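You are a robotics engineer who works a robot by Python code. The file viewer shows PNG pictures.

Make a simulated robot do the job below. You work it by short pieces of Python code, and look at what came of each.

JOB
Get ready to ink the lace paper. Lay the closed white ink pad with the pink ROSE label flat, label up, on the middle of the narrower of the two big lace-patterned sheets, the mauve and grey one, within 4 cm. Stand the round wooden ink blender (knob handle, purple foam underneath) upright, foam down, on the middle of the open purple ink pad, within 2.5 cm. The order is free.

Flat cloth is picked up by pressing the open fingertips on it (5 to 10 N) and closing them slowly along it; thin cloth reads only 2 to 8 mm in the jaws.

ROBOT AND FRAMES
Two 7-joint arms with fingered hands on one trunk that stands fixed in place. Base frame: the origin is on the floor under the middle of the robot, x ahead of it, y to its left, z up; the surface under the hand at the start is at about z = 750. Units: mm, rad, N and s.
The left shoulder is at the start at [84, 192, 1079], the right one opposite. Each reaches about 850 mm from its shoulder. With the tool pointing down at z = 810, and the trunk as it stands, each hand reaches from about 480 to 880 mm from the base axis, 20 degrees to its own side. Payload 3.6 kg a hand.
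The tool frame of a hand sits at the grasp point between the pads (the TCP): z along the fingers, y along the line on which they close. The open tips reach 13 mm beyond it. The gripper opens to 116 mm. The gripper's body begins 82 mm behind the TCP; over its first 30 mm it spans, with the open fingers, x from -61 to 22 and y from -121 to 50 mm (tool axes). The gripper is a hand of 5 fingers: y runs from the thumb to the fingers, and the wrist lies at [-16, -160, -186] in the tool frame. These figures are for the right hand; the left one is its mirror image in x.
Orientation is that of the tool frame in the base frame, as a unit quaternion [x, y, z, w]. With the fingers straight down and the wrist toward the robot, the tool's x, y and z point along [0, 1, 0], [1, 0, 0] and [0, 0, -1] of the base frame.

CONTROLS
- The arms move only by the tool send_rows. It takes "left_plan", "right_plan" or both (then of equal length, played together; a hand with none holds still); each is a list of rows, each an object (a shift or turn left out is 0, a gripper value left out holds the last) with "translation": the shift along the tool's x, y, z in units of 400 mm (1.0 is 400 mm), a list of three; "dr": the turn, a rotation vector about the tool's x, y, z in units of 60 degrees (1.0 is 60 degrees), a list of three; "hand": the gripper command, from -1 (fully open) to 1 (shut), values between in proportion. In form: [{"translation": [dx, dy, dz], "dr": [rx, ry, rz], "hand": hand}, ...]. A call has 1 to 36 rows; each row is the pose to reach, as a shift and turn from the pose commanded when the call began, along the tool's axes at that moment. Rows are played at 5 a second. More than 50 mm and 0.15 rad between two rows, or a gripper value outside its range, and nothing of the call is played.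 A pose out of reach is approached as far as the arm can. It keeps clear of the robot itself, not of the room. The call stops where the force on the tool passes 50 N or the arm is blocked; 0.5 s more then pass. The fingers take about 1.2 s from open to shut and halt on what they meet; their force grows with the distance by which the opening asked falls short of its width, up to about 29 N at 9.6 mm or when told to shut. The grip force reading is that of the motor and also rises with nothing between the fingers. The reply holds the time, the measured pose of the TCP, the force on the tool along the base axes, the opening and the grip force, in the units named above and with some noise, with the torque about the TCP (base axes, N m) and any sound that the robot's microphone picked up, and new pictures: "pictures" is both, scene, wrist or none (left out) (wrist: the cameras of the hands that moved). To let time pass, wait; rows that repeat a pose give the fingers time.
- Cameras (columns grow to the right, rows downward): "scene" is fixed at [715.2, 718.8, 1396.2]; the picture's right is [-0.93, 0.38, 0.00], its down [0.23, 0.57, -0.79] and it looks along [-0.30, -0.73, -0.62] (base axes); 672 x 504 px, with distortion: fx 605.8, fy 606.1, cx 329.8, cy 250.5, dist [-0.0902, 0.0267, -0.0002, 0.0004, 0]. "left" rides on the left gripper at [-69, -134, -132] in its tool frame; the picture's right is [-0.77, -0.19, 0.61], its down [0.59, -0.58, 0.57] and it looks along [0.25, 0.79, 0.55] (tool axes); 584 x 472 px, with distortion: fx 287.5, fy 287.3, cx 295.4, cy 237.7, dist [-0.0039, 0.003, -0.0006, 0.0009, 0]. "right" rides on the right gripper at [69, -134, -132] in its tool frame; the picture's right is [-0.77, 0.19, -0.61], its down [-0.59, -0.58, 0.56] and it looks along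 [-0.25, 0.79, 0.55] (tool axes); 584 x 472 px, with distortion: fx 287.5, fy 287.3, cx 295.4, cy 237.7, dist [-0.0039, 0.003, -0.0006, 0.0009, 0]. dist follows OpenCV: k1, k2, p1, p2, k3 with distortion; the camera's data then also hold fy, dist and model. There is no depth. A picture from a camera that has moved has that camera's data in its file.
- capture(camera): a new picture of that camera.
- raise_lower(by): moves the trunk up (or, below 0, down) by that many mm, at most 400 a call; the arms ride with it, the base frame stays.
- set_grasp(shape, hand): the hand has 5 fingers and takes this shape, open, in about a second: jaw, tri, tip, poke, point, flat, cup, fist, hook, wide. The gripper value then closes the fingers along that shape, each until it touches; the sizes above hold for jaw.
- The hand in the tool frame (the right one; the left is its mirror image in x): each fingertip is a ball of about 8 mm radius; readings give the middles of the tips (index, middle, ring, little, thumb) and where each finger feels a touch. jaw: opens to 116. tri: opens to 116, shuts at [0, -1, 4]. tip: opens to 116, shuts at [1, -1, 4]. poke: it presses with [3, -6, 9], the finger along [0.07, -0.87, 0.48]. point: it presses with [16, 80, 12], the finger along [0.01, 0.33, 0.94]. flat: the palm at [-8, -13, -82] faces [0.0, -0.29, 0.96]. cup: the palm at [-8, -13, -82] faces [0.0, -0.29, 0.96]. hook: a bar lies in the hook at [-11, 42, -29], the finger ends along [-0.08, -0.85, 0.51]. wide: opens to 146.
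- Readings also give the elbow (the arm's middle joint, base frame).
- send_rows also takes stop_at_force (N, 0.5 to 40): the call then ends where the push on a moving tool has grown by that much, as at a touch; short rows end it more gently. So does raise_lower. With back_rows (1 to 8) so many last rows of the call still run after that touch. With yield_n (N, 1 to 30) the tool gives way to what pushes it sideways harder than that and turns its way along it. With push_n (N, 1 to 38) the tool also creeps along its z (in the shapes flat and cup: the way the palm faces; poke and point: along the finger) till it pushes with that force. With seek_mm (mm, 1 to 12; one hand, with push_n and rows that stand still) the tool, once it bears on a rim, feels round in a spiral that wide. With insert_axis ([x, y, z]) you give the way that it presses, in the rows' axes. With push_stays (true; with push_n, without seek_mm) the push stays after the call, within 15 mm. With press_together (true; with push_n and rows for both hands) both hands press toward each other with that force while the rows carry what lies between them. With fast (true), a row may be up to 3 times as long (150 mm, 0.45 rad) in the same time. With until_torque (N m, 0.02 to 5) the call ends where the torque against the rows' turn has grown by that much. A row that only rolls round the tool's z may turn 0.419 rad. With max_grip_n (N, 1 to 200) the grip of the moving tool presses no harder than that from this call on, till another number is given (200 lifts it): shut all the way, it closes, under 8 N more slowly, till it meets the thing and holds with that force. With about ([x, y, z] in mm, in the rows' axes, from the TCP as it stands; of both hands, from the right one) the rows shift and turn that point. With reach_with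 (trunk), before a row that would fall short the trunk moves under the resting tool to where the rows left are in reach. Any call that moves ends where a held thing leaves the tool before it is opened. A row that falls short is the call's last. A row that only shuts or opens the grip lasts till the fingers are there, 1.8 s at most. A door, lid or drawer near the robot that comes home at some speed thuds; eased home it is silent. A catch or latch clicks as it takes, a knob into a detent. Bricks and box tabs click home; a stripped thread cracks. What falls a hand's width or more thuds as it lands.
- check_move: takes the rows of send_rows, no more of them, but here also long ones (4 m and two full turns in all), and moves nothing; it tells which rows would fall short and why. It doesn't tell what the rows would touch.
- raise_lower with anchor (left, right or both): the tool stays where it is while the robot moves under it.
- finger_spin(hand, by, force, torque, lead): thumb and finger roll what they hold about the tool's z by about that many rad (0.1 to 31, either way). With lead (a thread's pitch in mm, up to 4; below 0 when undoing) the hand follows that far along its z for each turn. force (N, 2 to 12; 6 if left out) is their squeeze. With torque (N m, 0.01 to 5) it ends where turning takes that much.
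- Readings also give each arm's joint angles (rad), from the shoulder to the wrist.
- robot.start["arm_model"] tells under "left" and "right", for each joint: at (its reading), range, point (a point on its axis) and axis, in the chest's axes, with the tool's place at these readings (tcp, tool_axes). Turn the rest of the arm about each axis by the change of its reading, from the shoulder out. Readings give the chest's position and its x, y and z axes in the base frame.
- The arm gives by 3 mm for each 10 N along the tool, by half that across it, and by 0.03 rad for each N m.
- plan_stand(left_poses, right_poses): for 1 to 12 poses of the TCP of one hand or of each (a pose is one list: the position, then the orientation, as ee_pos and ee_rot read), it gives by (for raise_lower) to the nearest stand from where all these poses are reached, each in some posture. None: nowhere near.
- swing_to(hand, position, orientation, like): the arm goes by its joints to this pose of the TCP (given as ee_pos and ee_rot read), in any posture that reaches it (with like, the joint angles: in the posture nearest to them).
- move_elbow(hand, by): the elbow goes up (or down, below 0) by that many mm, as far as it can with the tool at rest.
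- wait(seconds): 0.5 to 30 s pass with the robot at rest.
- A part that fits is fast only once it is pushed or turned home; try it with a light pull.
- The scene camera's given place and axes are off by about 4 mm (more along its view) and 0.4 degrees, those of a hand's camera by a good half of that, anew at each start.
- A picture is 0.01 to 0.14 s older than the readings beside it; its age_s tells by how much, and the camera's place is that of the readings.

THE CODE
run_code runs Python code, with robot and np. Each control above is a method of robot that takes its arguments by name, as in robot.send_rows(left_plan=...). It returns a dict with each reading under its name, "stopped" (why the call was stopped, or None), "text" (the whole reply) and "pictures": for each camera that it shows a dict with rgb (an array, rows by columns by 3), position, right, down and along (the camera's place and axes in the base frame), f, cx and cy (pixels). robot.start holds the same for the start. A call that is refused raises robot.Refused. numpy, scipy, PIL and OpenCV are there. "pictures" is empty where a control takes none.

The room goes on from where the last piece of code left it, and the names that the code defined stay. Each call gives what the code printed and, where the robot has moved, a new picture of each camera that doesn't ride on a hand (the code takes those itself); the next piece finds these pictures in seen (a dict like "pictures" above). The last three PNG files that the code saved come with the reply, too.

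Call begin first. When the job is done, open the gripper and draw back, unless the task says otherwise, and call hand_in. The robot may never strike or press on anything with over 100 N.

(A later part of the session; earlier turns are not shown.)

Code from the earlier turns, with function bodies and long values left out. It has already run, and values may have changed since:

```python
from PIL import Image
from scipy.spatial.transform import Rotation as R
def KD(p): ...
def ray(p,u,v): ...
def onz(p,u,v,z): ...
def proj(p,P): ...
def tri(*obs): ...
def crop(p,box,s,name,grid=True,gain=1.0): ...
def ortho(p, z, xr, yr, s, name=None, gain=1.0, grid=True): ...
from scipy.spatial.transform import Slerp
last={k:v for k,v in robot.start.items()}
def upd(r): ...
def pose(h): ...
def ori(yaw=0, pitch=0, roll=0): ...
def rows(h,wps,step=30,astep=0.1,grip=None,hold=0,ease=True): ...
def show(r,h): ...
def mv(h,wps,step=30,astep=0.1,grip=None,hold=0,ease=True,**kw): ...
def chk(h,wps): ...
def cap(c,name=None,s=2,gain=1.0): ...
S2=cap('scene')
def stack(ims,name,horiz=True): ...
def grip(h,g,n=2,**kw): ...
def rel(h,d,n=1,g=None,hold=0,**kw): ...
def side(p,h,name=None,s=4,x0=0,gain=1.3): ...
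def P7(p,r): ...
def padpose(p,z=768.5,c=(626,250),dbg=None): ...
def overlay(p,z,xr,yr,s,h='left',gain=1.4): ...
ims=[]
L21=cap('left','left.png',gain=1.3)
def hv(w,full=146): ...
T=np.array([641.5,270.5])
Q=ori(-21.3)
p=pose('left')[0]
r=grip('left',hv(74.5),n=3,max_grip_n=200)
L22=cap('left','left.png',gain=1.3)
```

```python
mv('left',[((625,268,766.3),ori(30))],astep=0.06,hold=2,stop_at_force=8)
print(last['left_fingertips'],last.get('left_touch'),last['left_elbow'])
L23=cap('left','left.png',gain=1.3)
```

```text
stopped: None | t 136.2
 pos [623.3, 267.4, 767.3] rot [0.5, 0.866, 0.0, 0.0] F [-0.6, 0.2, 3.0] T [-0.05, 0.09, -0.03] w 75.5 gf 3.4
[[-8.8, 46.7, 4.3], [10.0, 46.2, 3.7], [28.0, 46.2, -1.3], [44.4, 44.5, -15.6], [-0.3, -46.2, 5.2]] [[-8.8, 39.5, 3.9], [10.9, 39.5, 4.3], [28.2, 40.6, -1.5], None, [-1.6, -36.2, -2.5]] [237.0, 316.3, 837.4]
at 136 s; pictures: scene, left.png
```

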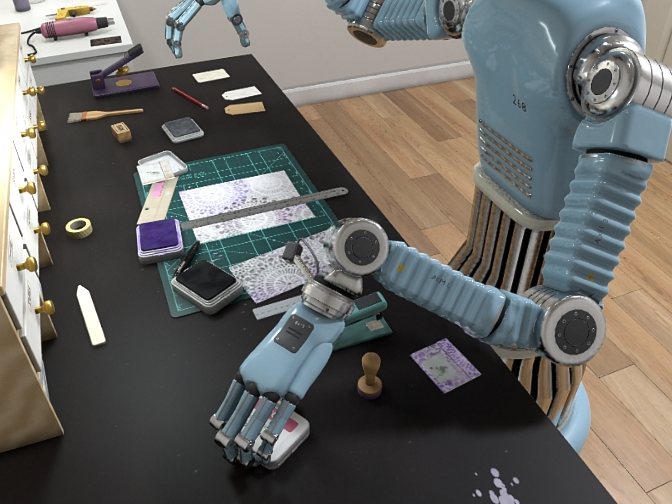

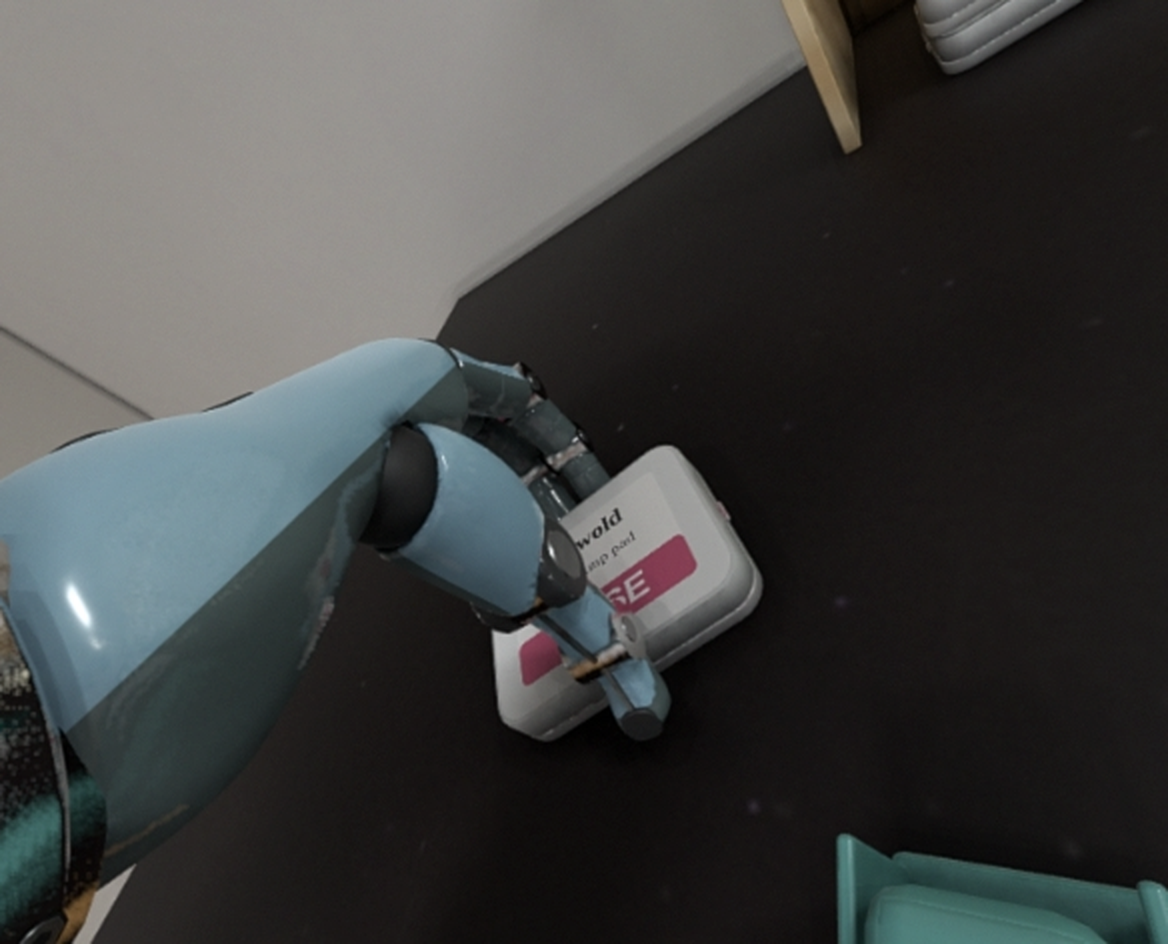

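```python
for i in range(4):
    r=rel('left',(0,0,2),n=1,hold=5); print(r['left_fingertips'][4])
    t=r.get('left_touch')
    if r['stopped'] or not(t and t[4]) or t[4][2]>5: break
L24=cap('left','left.png',gain=1.3)
```

```text
stopped: None | t 137.5
 pos [624.3, 266.9, 767.6] rot [0.501, 0.865, 0.002, 0.0] F [-0.8, 0.0, -0.1] T [-0.07, 0.04, 0.0] w 75.3 gf 2.6
 touch [[-8.6, 40.3, 4.9], [10.4, 39.9, 4.0], [28.2, 39.3, -0.6], None, [-0.3, -34.9, -1.1]]
[-0.3, -46.2, 5.2]
stopped: None | t 138.8
 pos [623.5, 267.8, 769.3] rot [0.501, 0.865, 0.002, 0.0] F [-0.6, 0.4, -1.2] T [-0.01, -0.01, 0.02] w 75.2 gf 3.2
 touch [[-8.6, 40.2, 5.3], [10.1, 40.2, 3.9], [27.8, 39.2, -0.7], None, [-1.7, -35.9, -0.5]]
[-0.3, -46.2, 5.2]
stopped: None | t 140.1
 pos [626.0, 269.3, 771.0] rot [0.501, 0.865, 0.002, 0.0] F [0.0, 0.8, -0.8] T [0.0, 0.03, 0.01] w 75.2 gf 2.5
 touch [[-9.6, 39.6, 5.3], [9.5, 39.5, 4.0], [28.2, 39.3, 0.0], None, [-1.1, -35.5, 0.3]]
[-0.3, -46.2, 5.2]
stopped: None | t 141.4
 pos [625.6, 269.4, 773.9] rot [0.501, 0.865, 0.002, 0.0] F [0.3, 0.3, -0.8] T [0.02, 0.01, -0.02] w 75.2 gf 2.4
 touch [[-9.0, 39.3, 4.9], [9.1, 39.6, 4.5], [27.7, 38.7, -0.2], None, [-0.5, -35.8, 0.3]]
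[-0.3, -46.2, 5.2]
at 141 s; pictures: scene, left.png
```

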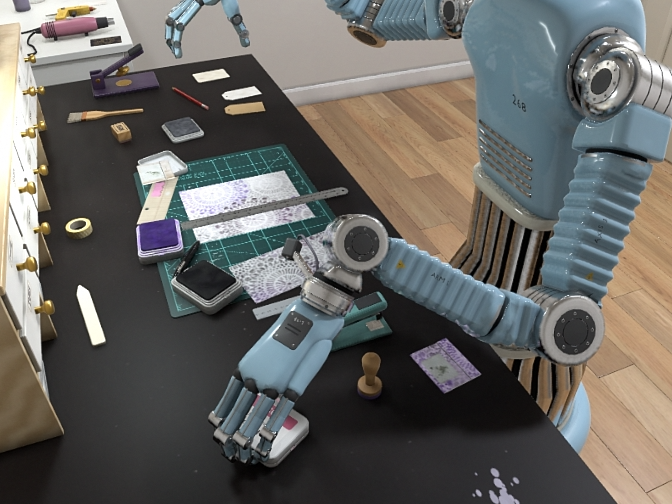

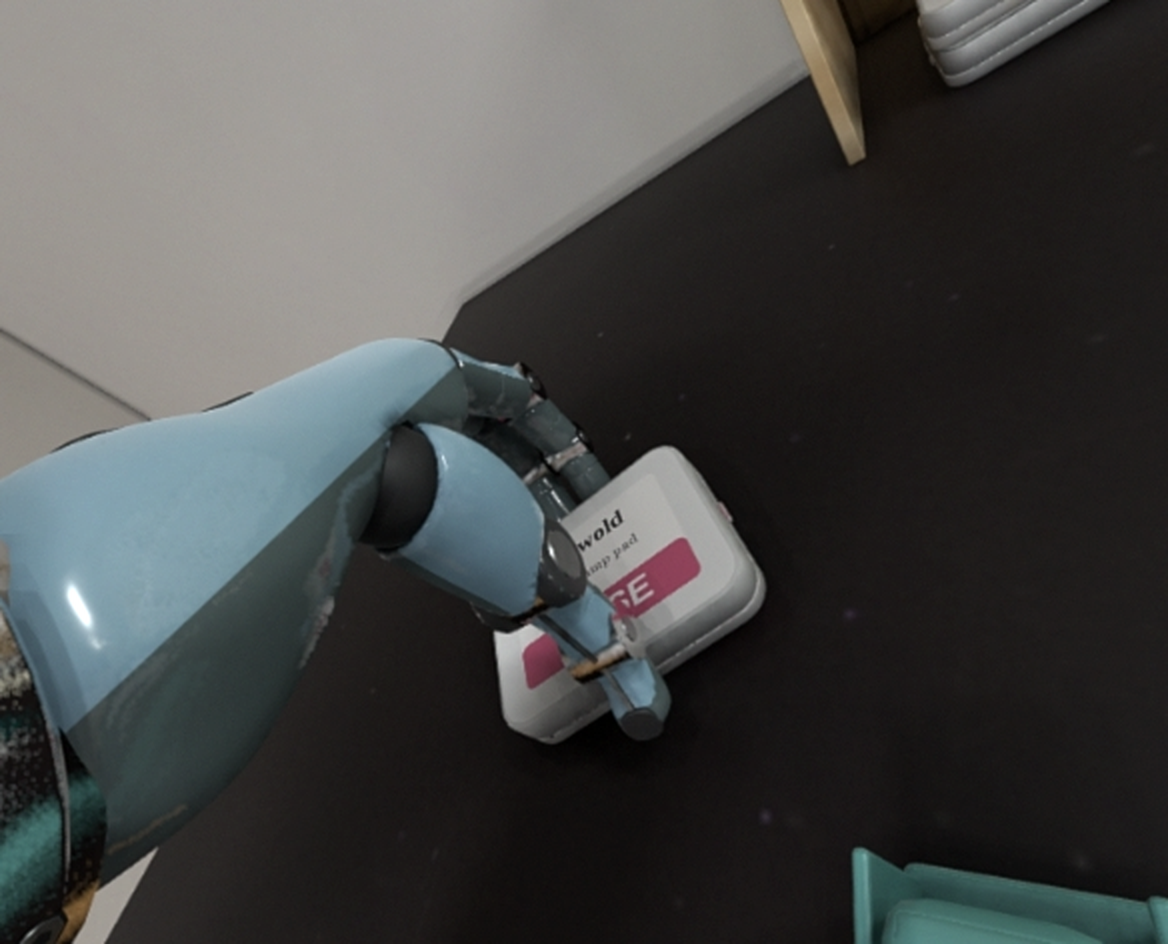

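```python
def bandpx(p):
    im=p['rgb'].astype(float)
    m=((im[...,0]>im[...,1]*1.45)&(im[...,0]>50)&(im[...,2]>im[...,1]*1.08)); m[:200]=0; m[:,420:]=0; m[:,:300]=0
    v,u=np.nonzero(m); return round(u.mean(),2),round(v.mean(),2),len(u)
print(bandpx(L22),bandpx(L23),bandpx(L24))
for i in range(4):
    r=upd(robot.wait(seconds=2.5)); p=cap('left')
    print(r['clock'],r['left_wrist_force'],r['left_wrist_torque'],r['left_width'],r['left_grip_force'],r.get('left_touch'),bandpx(p))
```

```text
(np.float64(327.38), np.float64(286.29), 743) (np.float64(327.42), np.float64(286.51), 756) (np.float64(328.62), np.float64(288.37), 786)
143.9 [-1.4, -0.7, -0.3] [0.01, -0.02, 0.0] 75.2 2.7 [[-9.1, 39.8, 4.8], [10.2, 39.9, 4.1], [29.1, 39.7, -0.1], None, [-0.9, -36.8, -0.5]] (np.float64(328.46), np.float64(288.46), 794)
146.4 [0.0, 0.3, -1.1] [-0.01, -0.02, -0.02] 75.2 2.1 [[-9.5, 39.7, 4.9], [10.2, 39.7, 4.1], [28.8, 39.6, 0.3], None, [-1.5, -36.3, -0.6]] (np.float64(328.5), np.float64(288.43), 793)
148.9 [0.3, -0.7, -0.8] [-0.02, 0.0, 0.0] 75.2 2.0 [[-9.6, 40.2, 4.8], [10.0, 40.1, 3.6], [28.1, 39.0, 0.1], None, [-1.0, -35.8, 0.4]] (np.float64(328.44), np.float64(288.45), 795)
151.4 [0.2, 0.5, 0.6] [0.01, -0.01, -0.02] 75.2 2.6 [[-9.1, 39.9, 4.5], [10.5, 40.0, 4.1], [28.0, 39.0, -0.2], None, [0.0, -35.1, 0.0]] (np.float64(328.62), np.float64(288.37), 793)
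at 151 s; pictures: scene
```

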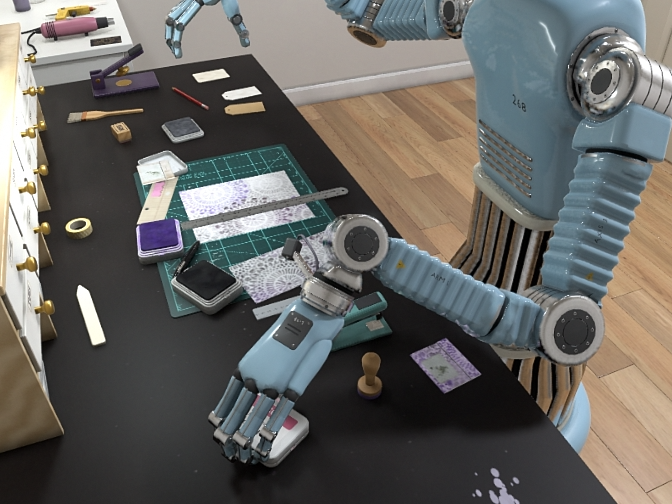

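```python
rel('left',(0,0,-7),n=4,hold=2,stop_at_force=2)
grip('left',hv(100))
p=pose('left')[0]
mv('left',[((p[0],p[1],900),None)],step=15)
mv('left',[((612,285,900),ori(-60))],hold=3,grip=hv(114))
L25=cap('left','left.png',gain=1.3); print(padpose(L25,770,c=(625,268)))
ortho(L25,770,(550,710),(185,345),4,'a.png',gain=1.4)
```

```text
stopped: stopped in row 6 (left hand): the force on the tool changed by as much as was asked; the commanded pose now lies on the row's line, as far along as the tool got | t 153.2
 pos [624.6, 268.7, 767.1] rot [0.501, 0.865, 0.001, 0.001] F [-0.4, 0.1, 1.7] T [-0.02, 0.02, -0.02] w 75.4 gf 2.8
 touch [[-9.0, 40.2, 4.8], [10.9, 40.4, 3.8], [26.7, 39.8, -1.0], None, [-2.2, -34.5, -0.8]]
stopped: None | t 154.4
 pos [624.7, 268.5, 766.6] rot [0.501, 0.865, 0.002, 0.0] F [0.3, 0.8, -0.1] T [0.0, 0.01, 0.0] w 97.9 gf 0.3
 tips [[-8.9, 57.1, 4.3], [9.9, 58.3, 4.0], [27.2, 57.7, 0.2], [43.9, 61.9, -16.5], [-0.8, -58.9, 4.3]]
stopped: None | t 157.0
 pos [624.9, 269.2, 900.9] rot [0.501, 0.865, 0.002, 0.0] F [0.1, 0.5, -0.2] T [0.01, -0.01, 0.0] w 97.9 gf 0.1
stopped: None | t 161.3
 pos [612.1, 284.4, 899.7] rot [0.966, 0.259, 0.0, 0.002] F [0.1, -0.5, -0.5] T [0.01, -0.06, 0.0] w 114.4 gf 0.0
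(array([610.87139893, 258.27810669]), 69.78929138183594, 16.197898864746094, 120.3791275024414)
at 161 s; pictures: scene, left.png, a.png
```

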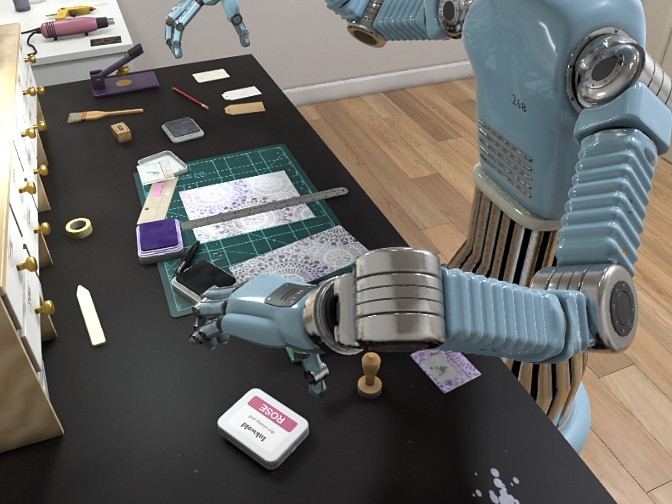

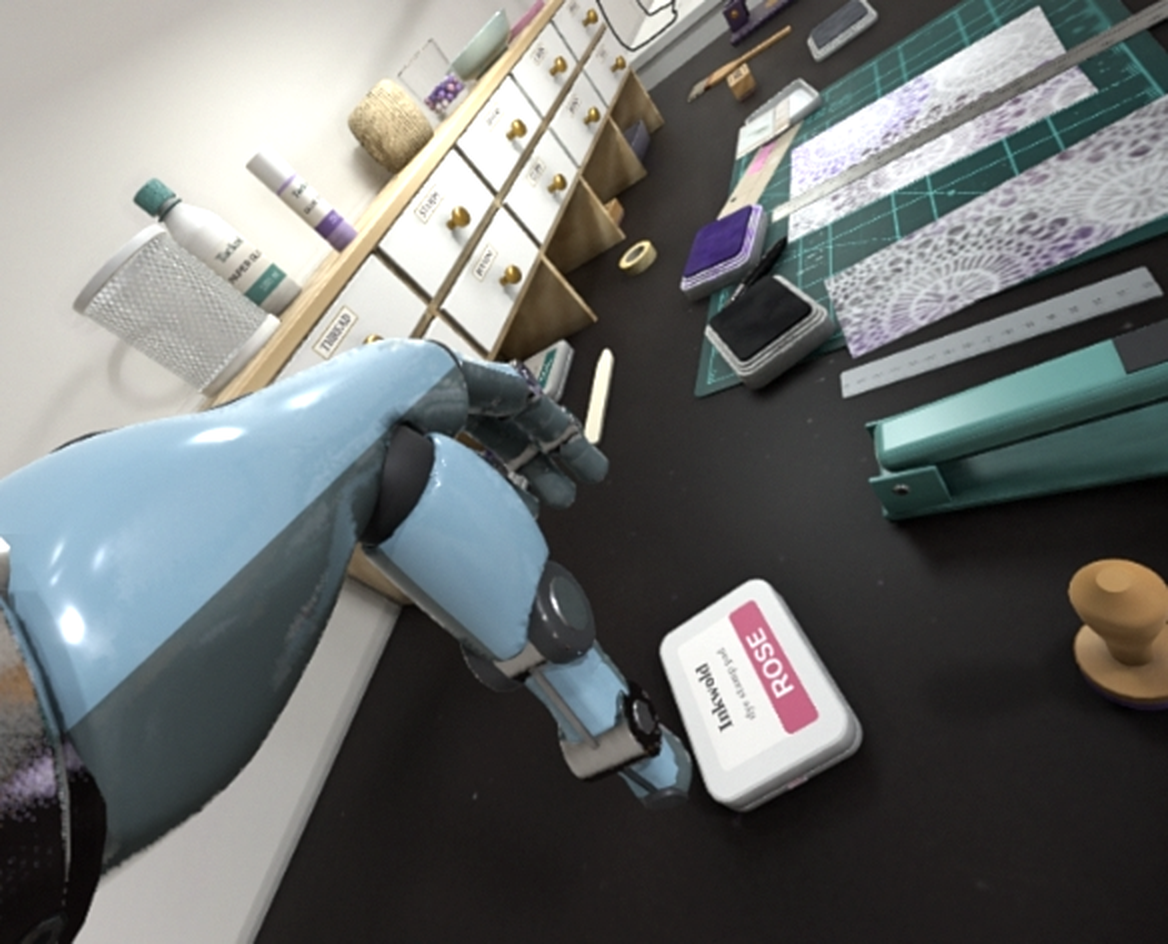

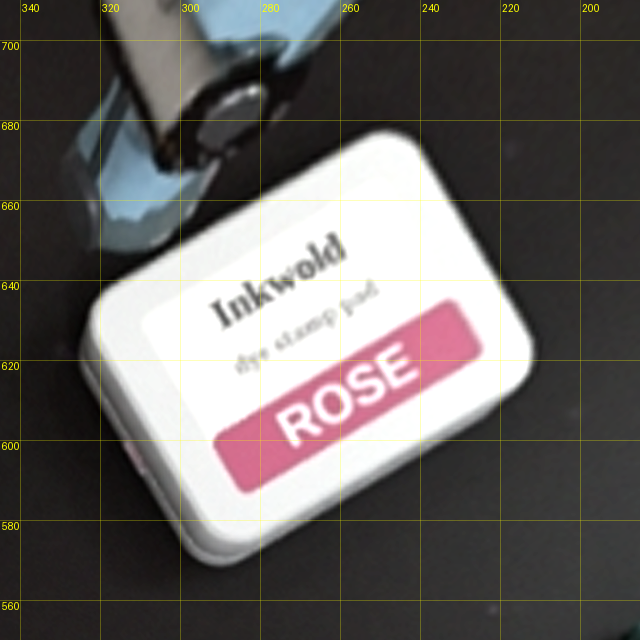

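```python
T=np.array([623.2,267.7]); Q=ori(-59.6)
grip('left',hv(118))
mv('left',[((*T,850),Q),((*T,795),Q)],step=20,hold=2)
p=pose('left')[0]
rel('left',(T[0]-p[0],T[1]-p[1],772-p[2]),n=4,hold=2,stop_at_force=3)
p=pose('left')[0]
rel('left',(T[0]-p[0],T[1]-p[1],765.3-p[2]),n=3,hold=2,stop_at_force=2.5)
r=grip('left',hv(104)); print(r.get('left_touch'))
r=grip('left',hv(96),n=4); print(r.get('left_touch'))
L26=cap('left','left.png',gain=1.3)
```

```text
stopped: None | t 161.9
 pos [612.1, 284.4, 899.8] rot [0.966, 0.259, 0.0, 0.002] F [-0.3, -0.1, 0.0] T [0.0, 0.0, 0.02] w 119.9 gf 0.0
 tips [[-9.2, 67.4, 4.2], [9.9, 66.4, 4.2], [27.1, 68.1, -1.6], [44.4, 66.7, -20.3], [-0.1, -67.8, 4.0]]
stopped: None | t 164.4
 pos [623.9, 267.4, 793.8] rot [0.965, 0.263, -0.001, 0.001] F [-0.6, 0.5, -0.1] T [0.01, 0.01, 0.01] w 119.9 gf 0.0
stopped: None | t 165.8
 pos [622.2, 268.6, 773.9] rot [0.965, 0.263, -0.001, 0.001] F [-1.1, -0.5, 0.5] T [-0.02, 0.0, 0.01] w 119.9 gf 0.0
 touch None
stopped: None | t 167.0
 pos [623.8, 267.8, 765.2] rot [0.965, 0.263, -0.001, 0.001] F [0.1, 0.5, 0.2] T [0.02, 0.02, 0.03] w 119.9 gf 0.0
 touch None
stopped: None | t 168.2
 pos [623.8, 267.9, 765.4] rot [0.965, 0.263, -0.001, 0.001] F [-0.1, -0.3, -0.8] T [0.02, 0.0, 0.0] w 105.0 gf 0.2
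 tips [[-9.1, 60.1, 4.8], [9.9, 58.7, 4.4], [26.5, 60.8, -0.7], [43.7, 63.9, -16.4], [-0.6, -62.9, 4.0]]
None
stopped: None | t 169.7
 pos [623.7, 267.2, 764.6] rot [0.965, 0.263, -0.001, -0.002] F [-1.3, 1.0, 3.4] T [0.13, 0.04, -0.01] w 96.5 gf 0.2
 tips [[-9.1, 59.0, 4.3], [9.8, 57.6, 3.5], [28.2, 58.2, -1.1], [44.6, 58.4, -17.7], [-0.5, -57.4, 3.0]]
[[-8.1, 52.3, 3.5], [9.5, 52.3, 4.2], [27.9, 50.5, 0.1], None, [-2.5, -44.5, -2.5]]
at 170 s; pictures: scene, left.png
```

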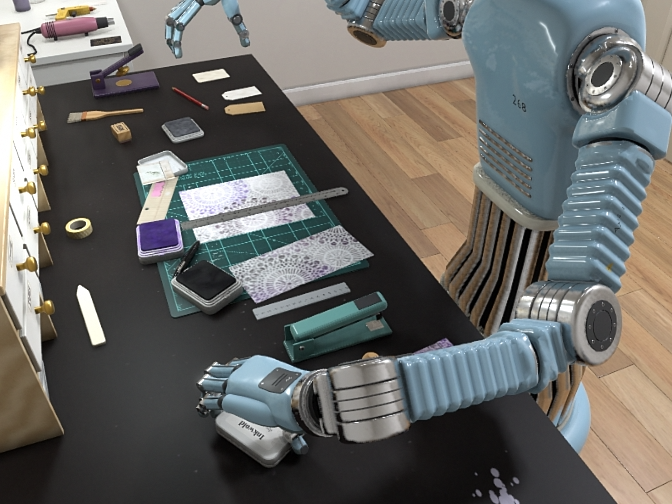

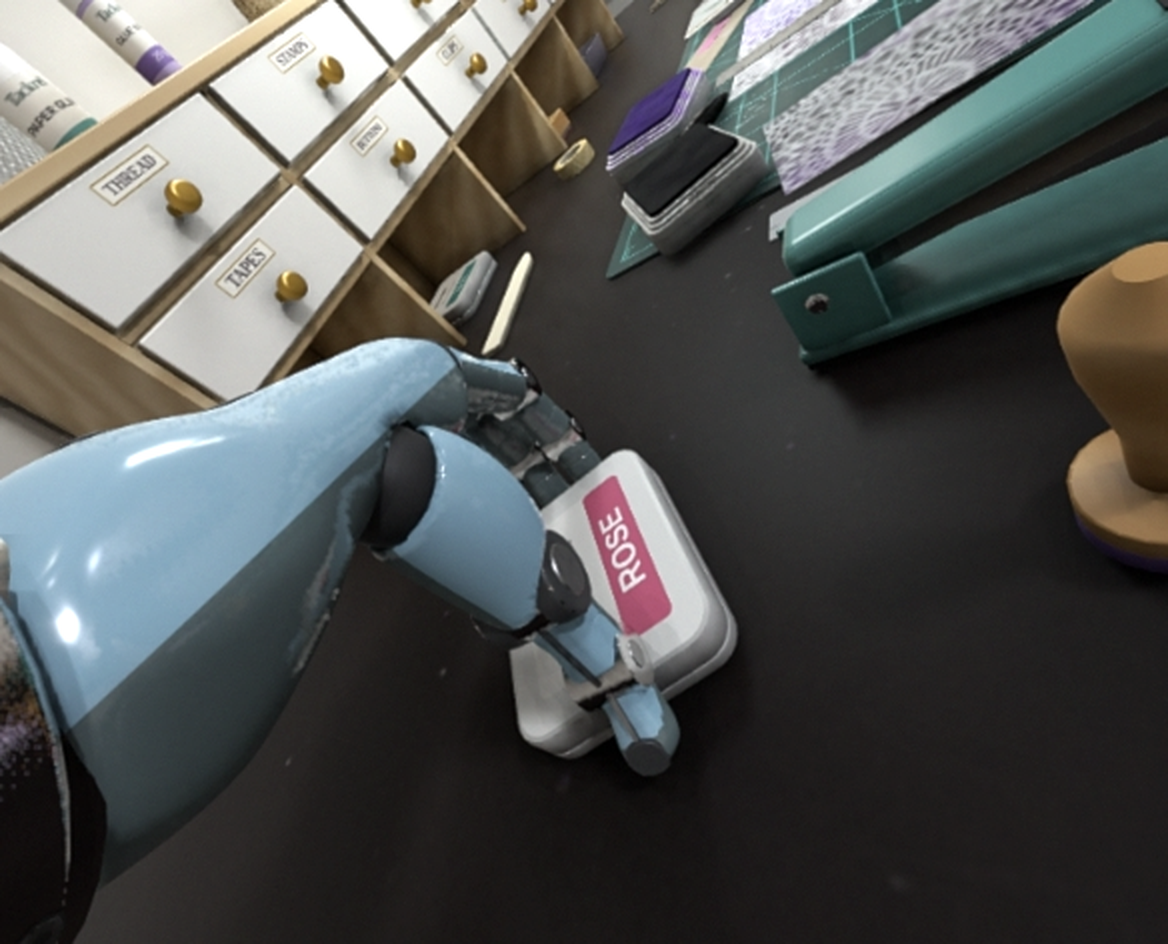

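```python
ims=[]
for i in range(6):
    r=rel('left',(0,0,2),n=1,hold=5); p=cap('left'); print(r['left_fingertips'][4],bandpx(p))
    if i%2: ims.append(Image.fromarray(p['rgb']).crop((230,190,400,410)).resize((510,660),Image.BICUBIC))
    t=r.get('left_touch')
    if r['stopped'] or not(t and t[4]) or t[4][2]>5: break
if ims: stack(ims,'a.png')
```

```text
stopped: None | t 171.4
 pos [623.6, 266.4, 768.0] rot [0.965, 0.263, -0.001, -0.002] F [0.6, 0.4, 2.5] T [0.07, 0.06, 0.0] w 95.9 gf 0.1
 touch [[-8.8, 49.8, 5.1], [9.5, 50.0, 6.0], [28.4, 50.1, 0.4], None, [-1.2, -46.7, -1.4]]
[0.3, -58.2, 3.5] (np.float64(315.95), np.float64(286.33), 1225)
stopped: None | t 172.8
 pos [622.5, 267.7, 769.0] rot [0.965, 0.263, -0.001, -0.002] F [-0.9, 0.2, 1.3] T [0.1, 0.07, -0.02] w 96.0 gf 0.0
 touch [[-8.4, 50.0, 5.3], [8.5, 49.4, 4.7], None, None, [-1.7, -46.9, 1.2]]
[-0.3, -56.7, 4.4] (np.float64(316.95), np.float64(286.18), 1267)
stopped: None | t 174.5
 pos [621.7, 267.2, 770.7] rot [0.965, 0.263, 0.0, -0.002] F [-0.9, 0.1, 0.8] T [0.05, 0.01, 0.05] w 95.6 gf 0.0
 touch [[-9.4, 49.6, 5.4], [9.1, 48.8, 5.4], None, None, [-1.8, -48.5, 1.5]]
[-0.3, -56.7, 4.4] (np.float64(317.63), np.float64(287.8), 1298)
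stopped: None | t 176.0
 pos [623.6, 268.4, 772.2] rot [0.965, 0.264, -0.001, -0.001] F [0.0, 0.5, 0.8] T [0.03, 0.03, -0.01] w 96.6 gf 0.1
 touch [[-8.9, 49.0, 6.0], [9.7, 48.7, 4.8], None, None, [0.4, -48.5, 4.1]]
[0.1, -55.9, 3.7] (np.float64(318.48), np.float64(288.64), 1349)
stopped: None | t 177.3
 pos [625.0, 267.0, 773.0] rot [0.965, 0.263, -0.002, -0.001] F [0.7, -0.3, -0.4] T [0.04, 0.0, 0.02] w 95.4 gf 0.1
 touch [[-8.9, 49.7, 3.9], [9.0, 48.5, 4.2], None, None, [-0.2, -49.6, 5.8]]
[0.1, -55.9, 3.7] (np.float64(319.3), np.float64(289.74), 1416)
at 177 s; pictures: scene, a.png
```

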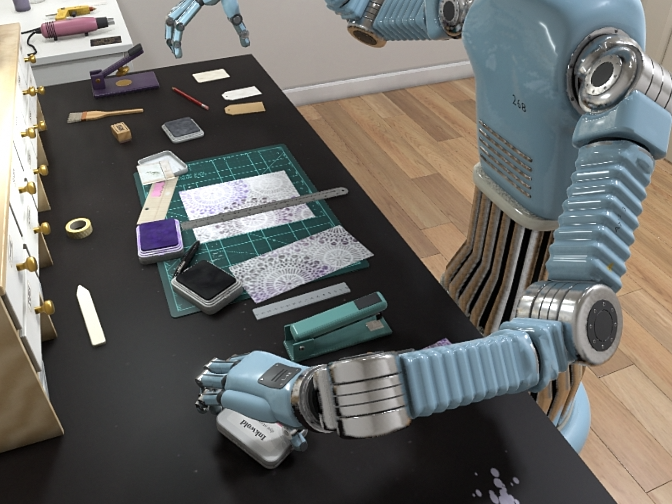

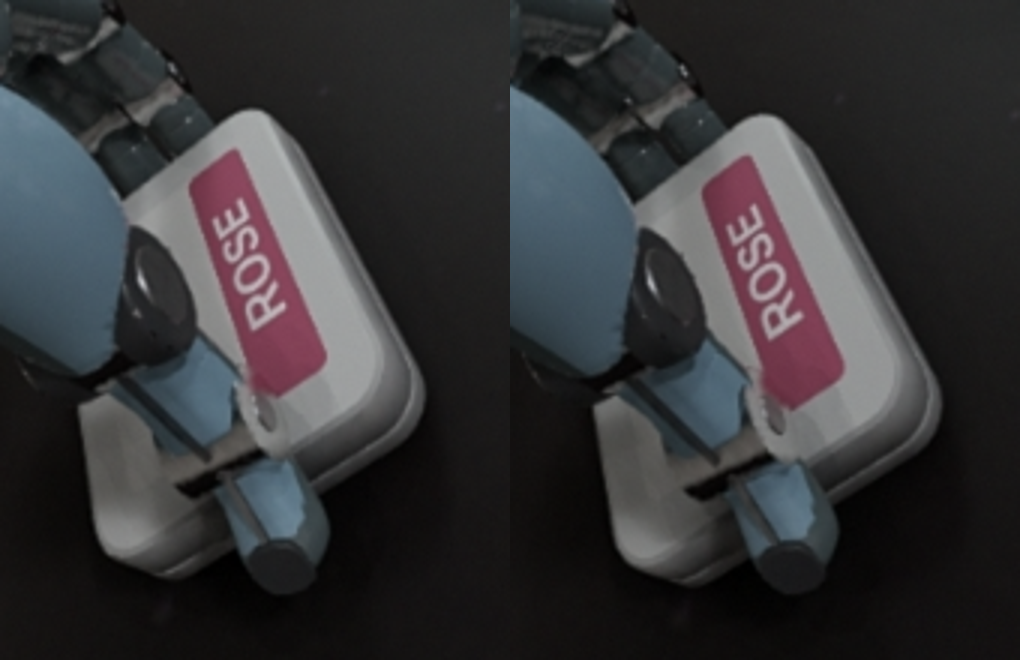

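```python
rel('left',(0,0,-6),n=3,hold=1,stop_at_force=2.5)
grip('left',hv(114))
p=pose('left')[0]
mv('left',[((p[0],p[1],900),None)],step=15)
upd(robot.set_grasp(shape='jaw',hand='left'))
mv('left',[((600,275,900),ori(25))],hold=3,grip=-1)
L27=cap('left','left.png',gain=1.3); print(padpose(L27,770,c=(625,268)))
ortho(L27,770,(550,710),(185,345),4,'a.png',gain=1.4)
```

```text
stopped: stopped in row 4 (left hand): the force on the tool changed by as much as was asked; the commanded pose now lies on the row's line, as far along as the tool got | t 178.6
 pos [621.5, 268.0, 770.4] rot [0.965, 0.263, -0.001, -0.002] F [-1.3, 0.2, 1.6] T [0.04, 0.05, 0.01] w 96.1 gf 0.0
 touch [[-9.5, 48.9, 5.3], [9.9, 49.0, 4.6], None, None, [-0.2, -48.3, 2.9]]
stopped: None | t 180.0
 pos [623.4, 266.7, 771.1] rot [0.965, 0.263, -0.001, 0.0] F [-0.3, -0.1, -0.7] T [-0.03, -0.02, 0.03] w 114.5 gf 0.1
 tips [[-9.4, 64.7, 4.6], [9.9, 65.1, 5.9], [28.2, 65.6, -1.0], [43.5, 64.1, -18.2], [0.9, -65.4, 2.9]]
stopped: None | t 182.6
 pos [623.7, 267.1, 900.4] rot [0.964, 0.264, 0.0, -0.001] F [-0.4, -0.3, 0.3] T [0.04, -0.03, 0.0] w 114.5 gf 0.0
stopped: None | t 187.6
 pos [599.7, 275.2, 899.3] rot [0.535, 0.845, 0.001, -0.001] F [0.7, -0.2, -0.2] T [0.0, -0.05, -0.02] w 115.9 gf 0.0
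(array([615.4286499 , 259.83139038]), 70.11164855957031, 16.304607391357422, 121.44623947143555)
at 188 s; pictures: scene, left.png, a.png
```

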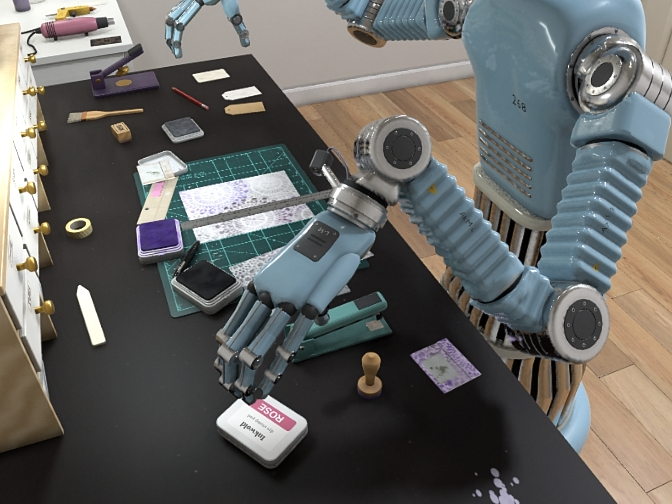

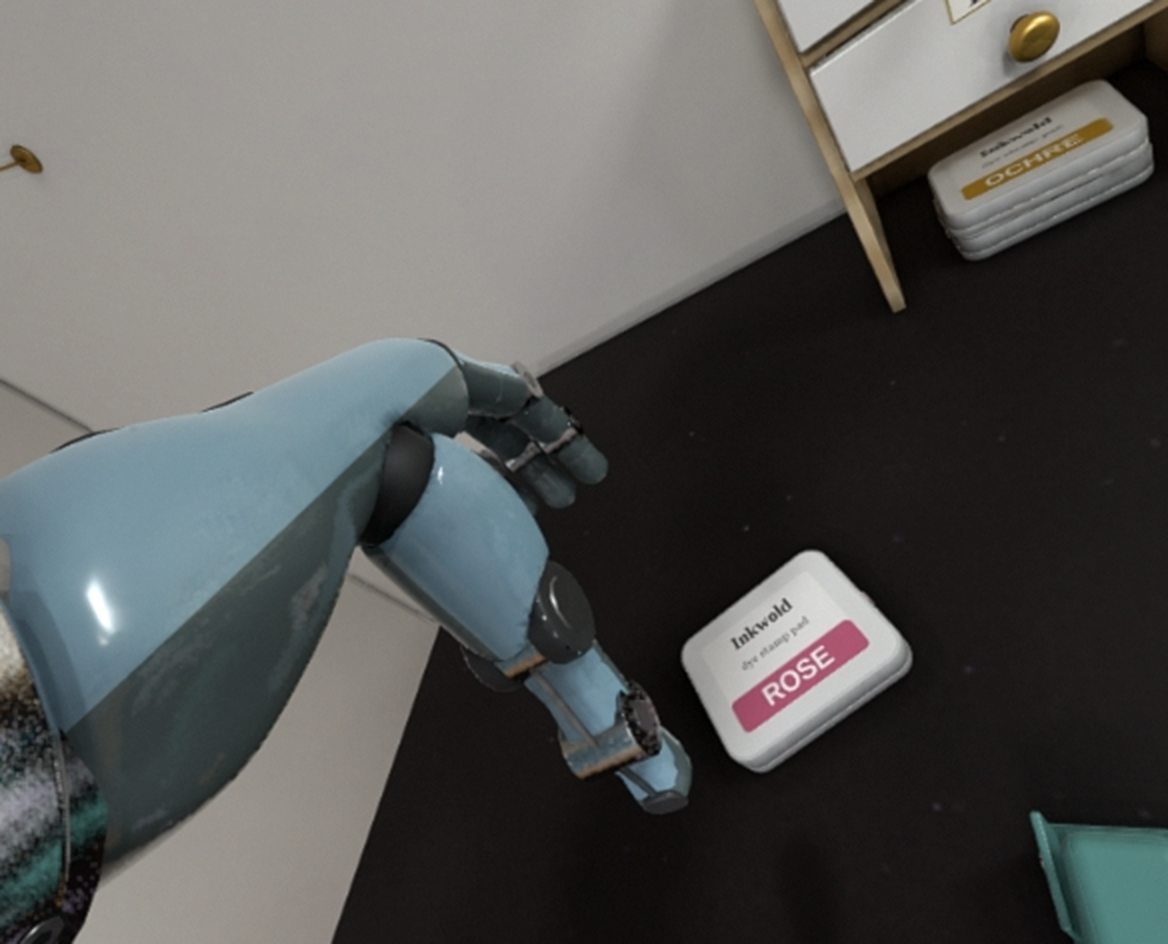

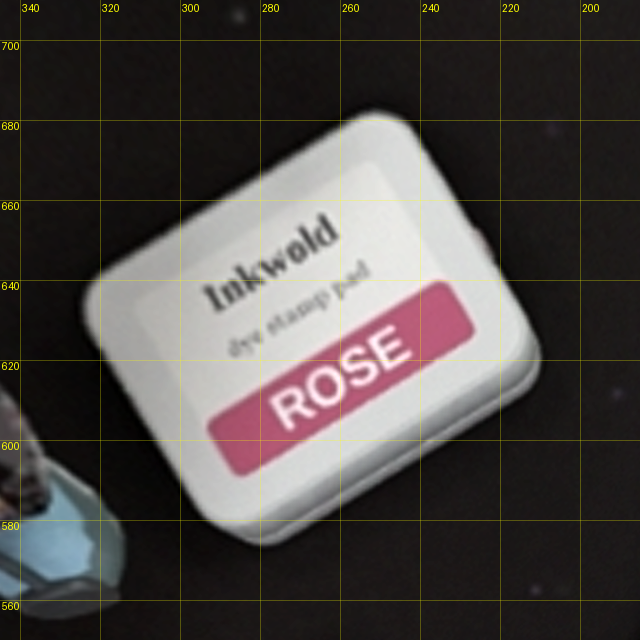

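```python
T=np.array([626.8,266.8]); Q=ori(31.4)
upd(robot.set_grasp(shape='wide',hand='left'))
grip('left',hv(108))
mv('left',[((*T,850),Q),((*T,795),Q)],step=20,hold=2)
p=pose('left')[0]
rel('left',(T[0]-p[0],T[1]-p[1],772-p[2]),n=4,hold=2,stop_at_force=3)
p=pose('left')[0]
rel('left',(T[0]-p[0],T[1]-p[1],765.3-p[2]),n=3,hold=2,stop_at_force=2.5)
grip('left',hv(86))
r=grip('left',hv(74.0),n=4); print(r.get('left_touch'), last['left_elbow'])
p=cap('left'); print(bandpx(p))
for i in range(6):
    r=rel('left',(0,0,2),n=1,hold=5); p=cap('left'); print(r['left_fingertips'][4],bandpx(p))
    t=r.get('left_touch')
    if r['stopped'] or not(t and t[4]) or t[4][2]>5: break
L28=cap('left','left.png',gain=1.3)
```

```text
stopped: None | t 190.1
 pos [599.7, 275.3, 899.4] rot [0.535, 0.845, 0.002, -0.001] F [0.3, -0.7, -0.4] T [-0.01, 0.01, -0.03] w 108.9 gf 0.0
 tips [[-8.5, 60.4, 5.4], [9.4, 60.8, 3.8], [27.7, 62.5, 0.3], [44.1, 63.6, -18.5], [-0.2, -63.2, 4.4]]
stopped: None | t 192.6
 pos [626.9, 266.4, 795.2] rot [0.49, 0.872, -0.001, 0.0] F [0.0, -0.2, 0.3] T [0.0, -0.02, 0.02] w 109.7 gf 0.1
stopped: None | t 194.1
 pos [625.8, 266.9, 773.0] rot [0.49, 0.872, -0.001, 0.0] F [-0.2, 0.5, -0.1] T [0.01, -0.03, -0.02] w 109.7 gf 0.1
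 touch None
stopped: None | t 195.4
 pos [627.7, 267.5, 764.3] rot [0.49, 0.872, -0.001, 0.0] F [-0.9, -0.4, 0.1] T [-0.02, 0.0, 0.02] w 109.7 gf 0.0
 touch None
stopped: None | t 196.8
 pos [627.8, 267.5, 764.4] rot [0.49, 0.872, -0.001, 0.0] F [0.1, -0.3, -0.1] T [0.04, 0.02, 0.0] w 85.9 gf 0.1
 tips [[-9.0, 51.3, 4.9], [9.5, 51.4, 4.7], [28.1, 51.7, -0.5], [44.2, 54.0, -16.0], [0.1, -51.5, 4.3]]
stopped: None | t 198.5
 pos [627.6, 266.6, 766.2] rot [0.49, 0.872, -0.002, 0.0] F [0.2, 0.7, 2.4] T [-0.03, 0.06, -0.01] w 75.7 gf 10.4
 tips [[-8.6, 45.1, 5.3], [10.2, 45.7, 4.6], [28.1, 45.6, 0.3], [43.9, 45.3, -17.7], [-0.1, -44.8, 5.0]]
[[-7.5, 41.0, 4.8], [9.8, 39.7, 4.8], [27.9, 39.7, 0.3], None, [-0.8, -33.9, -3.2]] [245.1, 318.6, 842.0]
(np.float64(325.27), np.float64(285.87), 721)
stopped: None | t 200.1
 pos [628.3, 266.5, 765.7] rot [0.49, 0.872, -0.002, 0.0] F [0.0, -0.3, 1.1] T [-0.01, 0.01, -0.03] w 75.5 gf 5.9
 touch [[-8.6, 39.4, 4.7], [9.9, 39.9, 4.9], [28.2, 40.5, 0.9], None, [-1.0, -34.5, -2.1]]
[0.0, -46.8, 4.1] (np.float64(326.07), np.float64(287.21), 743)
stopped: None | t 201.8
 pos [626.8, 267.5, 767.7] rot [0.49, 0.872, -0.002, 0.0] F [-0.3, 0.3, -0.3] T [-0.01, 0.02, -0.02] w 75.3 gf 3.5
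 touch [[-9.1, 41.0, 5.2], [10.0, 39.7, 5.0], [28.0, 39.4, 0.1], None, [-1.0, -36.5, -0.4]]
[-1.3, -46.3, 5.7] (np.float64(327.47), np.float64(288.55), 784)
stopped: None | t 203.1
 pos [627.7, 266.1, 769.4] rot [0.49, 0.872, -0.001, 0.0] F [-0.2, 0.2, 0.4] T [-0.01, 0.04, 0.0] w 75.3 gf 2.8
 touch [[-9.2, 39.3, 4.9], [10.6, 39.4, 4.6], [28.1, 39.1, -0.3], None, [-0.9, -35.9, 0.8]]
[-0.2, -46.5, 6.2] (np.float64(327.21), np.float64(289.73), 796)
stopped: None | t 204.4
 pos [627.8, 266.7, 771.1] rot [0.49, 0.872, -0.001, 0.0] F [0.7, 0.1, -0.1] T [0.0, 0.01, -0.02] w 75.3 gf 2.9
 touch [[-8.8, 40.4, 5.3], [9.6, 38.5, 4.4], [28.2, 38.9, 0.5], None, [-0.9, -35.9, 1.0]]
[-0.2, -46.5, 6.2] (np.float64(327.3), np.float64(289.64), 794)
stopped: None | t 205.7
 pos [627.0, 266.7, 774.1] rot [0.49, 0.872, -0.001, 0.0] F [0.7, 0.1, -0.5] T [0.01, -0.01, 0.01] w 75.3 gf 3.1
 touch [[-8.5, 39.8, 4.9], [10.7, 38.8, 4.6], [28.2, 38.5, 0.2], None, [-1.3, -35.6, 1.3]]
[-0.2, -46.5, 6.2] (np.float64(327.27), np.float64(289.67), 800)
stopped: None | t 207.0
 pos [627.4, 265.3, 776.5] rot [0.49, 0.872, -0.001, 0.0] F [-0.4, -0.6, -0.3] T [0.03, 0.0, 0.01] w 75.3 gf 3.1
 touch [[-9.1, 40.2, 5.4], [10.8, 39.0, 4.9], [28.7, 39.6, -0.3], None, [-1.1, -35.7, 0.7]]
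[-0.2, -46.5, 6.2] (np.float64(327.27), np.float64(289.65), 801)
at 207 s; pictures: scene, left.png
```

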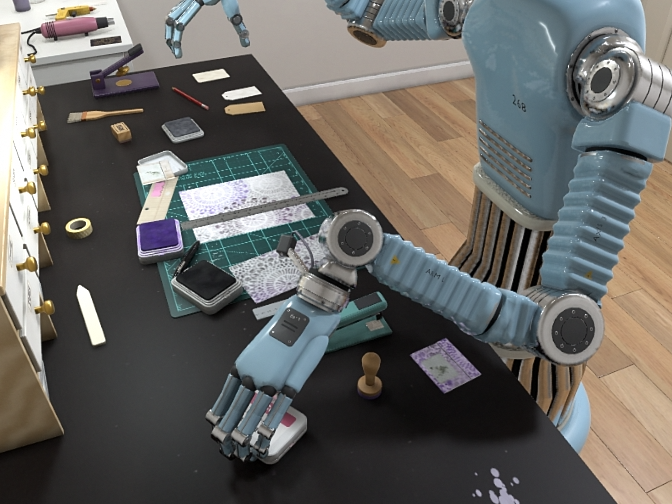

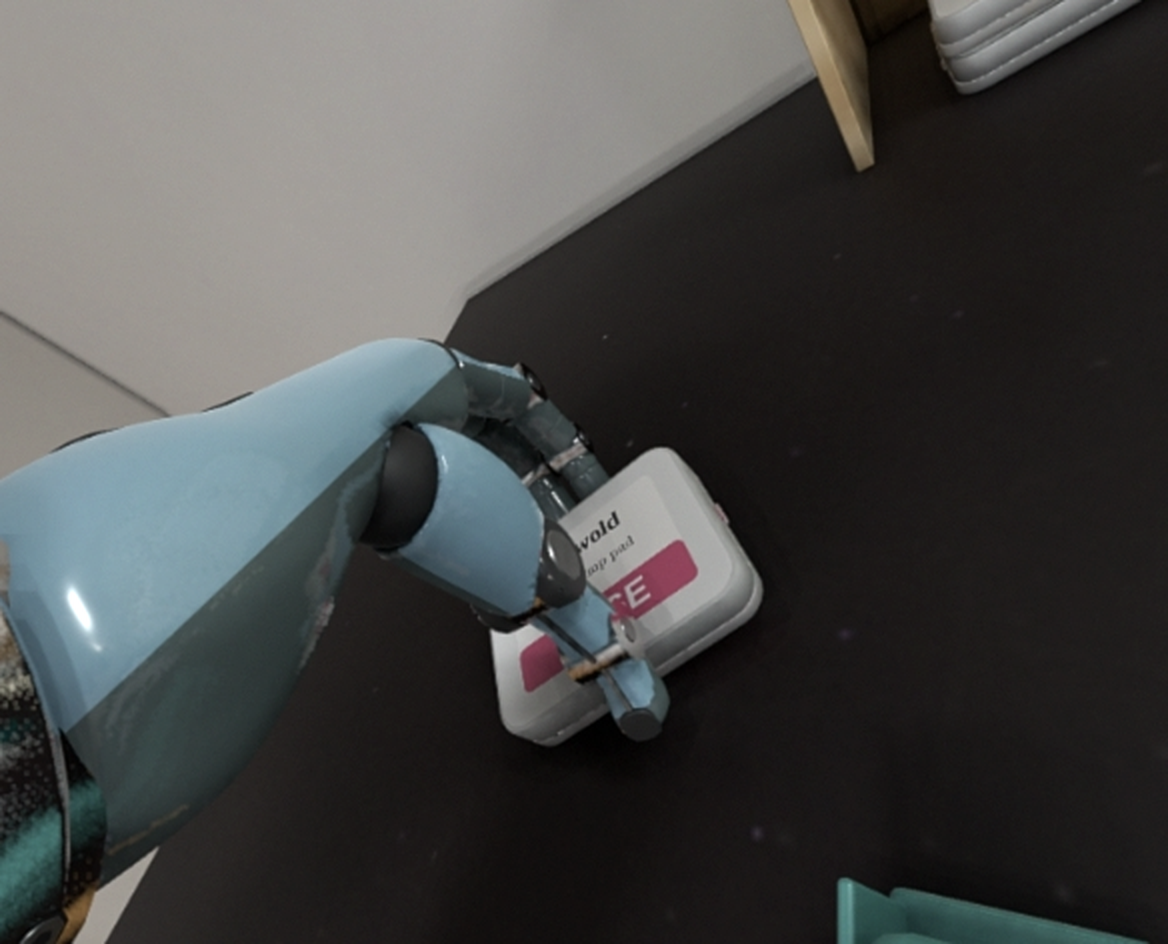

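```python
p0,r0=pose('left')
def tr(d): return {'translation':list(map(float,r0.inv().apply(np.array(d,float))/400))}
pl=[tr((0,0,12)),tr((0,0,12)),tr((0,0,0)),tr((0,0,0)),tr((0,0,12)),tr((0,0,12)),tr((0,0,2)),tr((0,25,2)),tr((0,25,2)),tr((0,0,2)),tr((0,0,2)),tr((20,0,2)),tr((20,0,2)),tr((0,0,2)),tr((0,0,2)),tr((0,0,2))]
r=upd(robot.send_rows(left_plan=pl)); show(r,'left'); print(r.get('left_touch'),bandpx(cap('left')))
r=chk('left',[((627,266,800),ori(31)),((632,150,800),ori(20)),((590,85,800),ori(10)),((520,30,800),ori(10)),((467,-28,800),ori(10)),((467,-28,768),ori(10))])
ortho(S2,752,(330,720),(-130,330),2.5,'a.png')
```

```text
stopped: None | t 210.3
 pos [628.7, 267.9, 777.0] rot [0.49, 0.872, 0.0, 0.001] F [0.1, -0.6, -1.3] T [0.01, 0.02, -0.01] w 74.9 gf 2.5
[[-9.0, 40.2, 4.6], [9.8, 39.3, 5.1], [27.4, 38.6, -0.3], None, [-0.8, -36.8, 1.3]] (np.float64(327.57), np.float64(289.99), 801)
every row is in reach
left fingertips at the last pose, as now bent (base frame): [[511.0, -29.0, 766.0], [508.0, -11.0, 766.0], [504.0, 7.0, 770.0], [499.0, 22.0, 787.0], [419.0, -36.0, 766.0]]
at 210 s; pictures: scene, a.png
```

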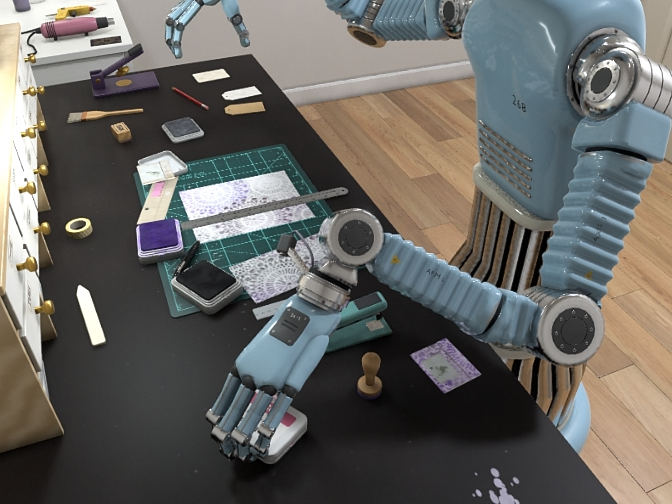

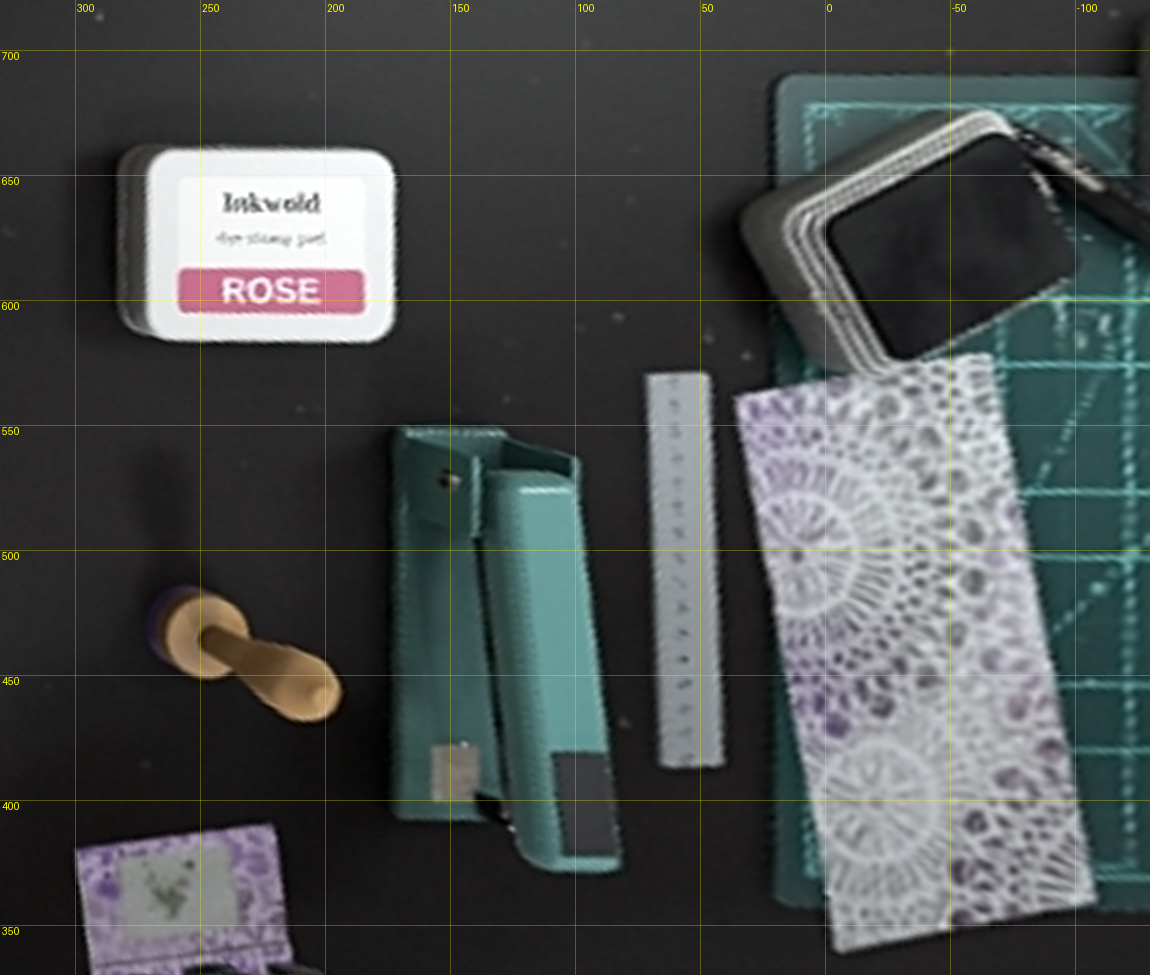

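```python
def smooth(h,pts,n,hold=2):
    # pts: list of (pos,yaw or Rotation); smooth start/stop along a rounded polyline
    p0,r0=pose(h)
    Ps=[p0]+[np.array(p,float) for p,_ in pts]; Rs=R.concatenate([r0]+[r for _,r in pts])
    d=np.r_[0,np.cumsum([max(np.linalg.norm(b-a),1e-3) for a,b in zip(Ps[:-1],Ps[1:])])]; d/=d[-1]
    t=np.arange(1,n+1)/n; s=0.5-0.5*np.cos(np.pi*t); s=np.clip(s,0,1)
    P=np.stack([np.interp(s,d,np.array(Ps)[:,k]) for k in range(3)],1)
    for _ in range(3): P[1:-1]=0.25*P[:-2]+0.5*P[1:-1]+0.25*P[2:]
    RR=Slerp(d,Rs)(s)
    out=[{'translation':list(map(float,r0.inv().apply(p-p0)/400)),'dr':list(map(float,(r0.inv()*RR[i]).as_rotvec()/(np.pi/3)))} for i,p in enumerate(P)]
    return out+[dict(out[-1]) for _ in range(hold)]
def sm(h,pts,n,hold=2,**kw):
    r=upd(robot.send_rows(**{h+'_plan':smooth(h,pts,n,hold)},**kw)); show(r,h); print(' touch',r.get(h+'_touch'),'elbow',r[h+'_elbow']); return r
r=sm('left',[((640,220,790),ori(26)),((642,160,805),ori(20))],24); print(bandpx(cap('left')))
L29=cap('left','left.png',gain=1.3)
```

```text
stopped: None | t 215.6
 pos [640.5, 159.9, 807.2] rot [0.574, 0.819, -0.001, -0.003] F [0.6, -0.1, 0.0] T [-0.03, 0.02, -0.02] w 74.8 gf 2.8
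 touch [[-8.0, 40.2, 5.2], [10.3, 38.9, 5.1], [27.9, 39.1, 0.6], None, [-0.5, -36.3, 0.9]] elbow [287.0, 279.6, 854.7]
(np.float64(327.58), np.float64(290.02), 793)
at 216 s; pictures: scene, left.png
```

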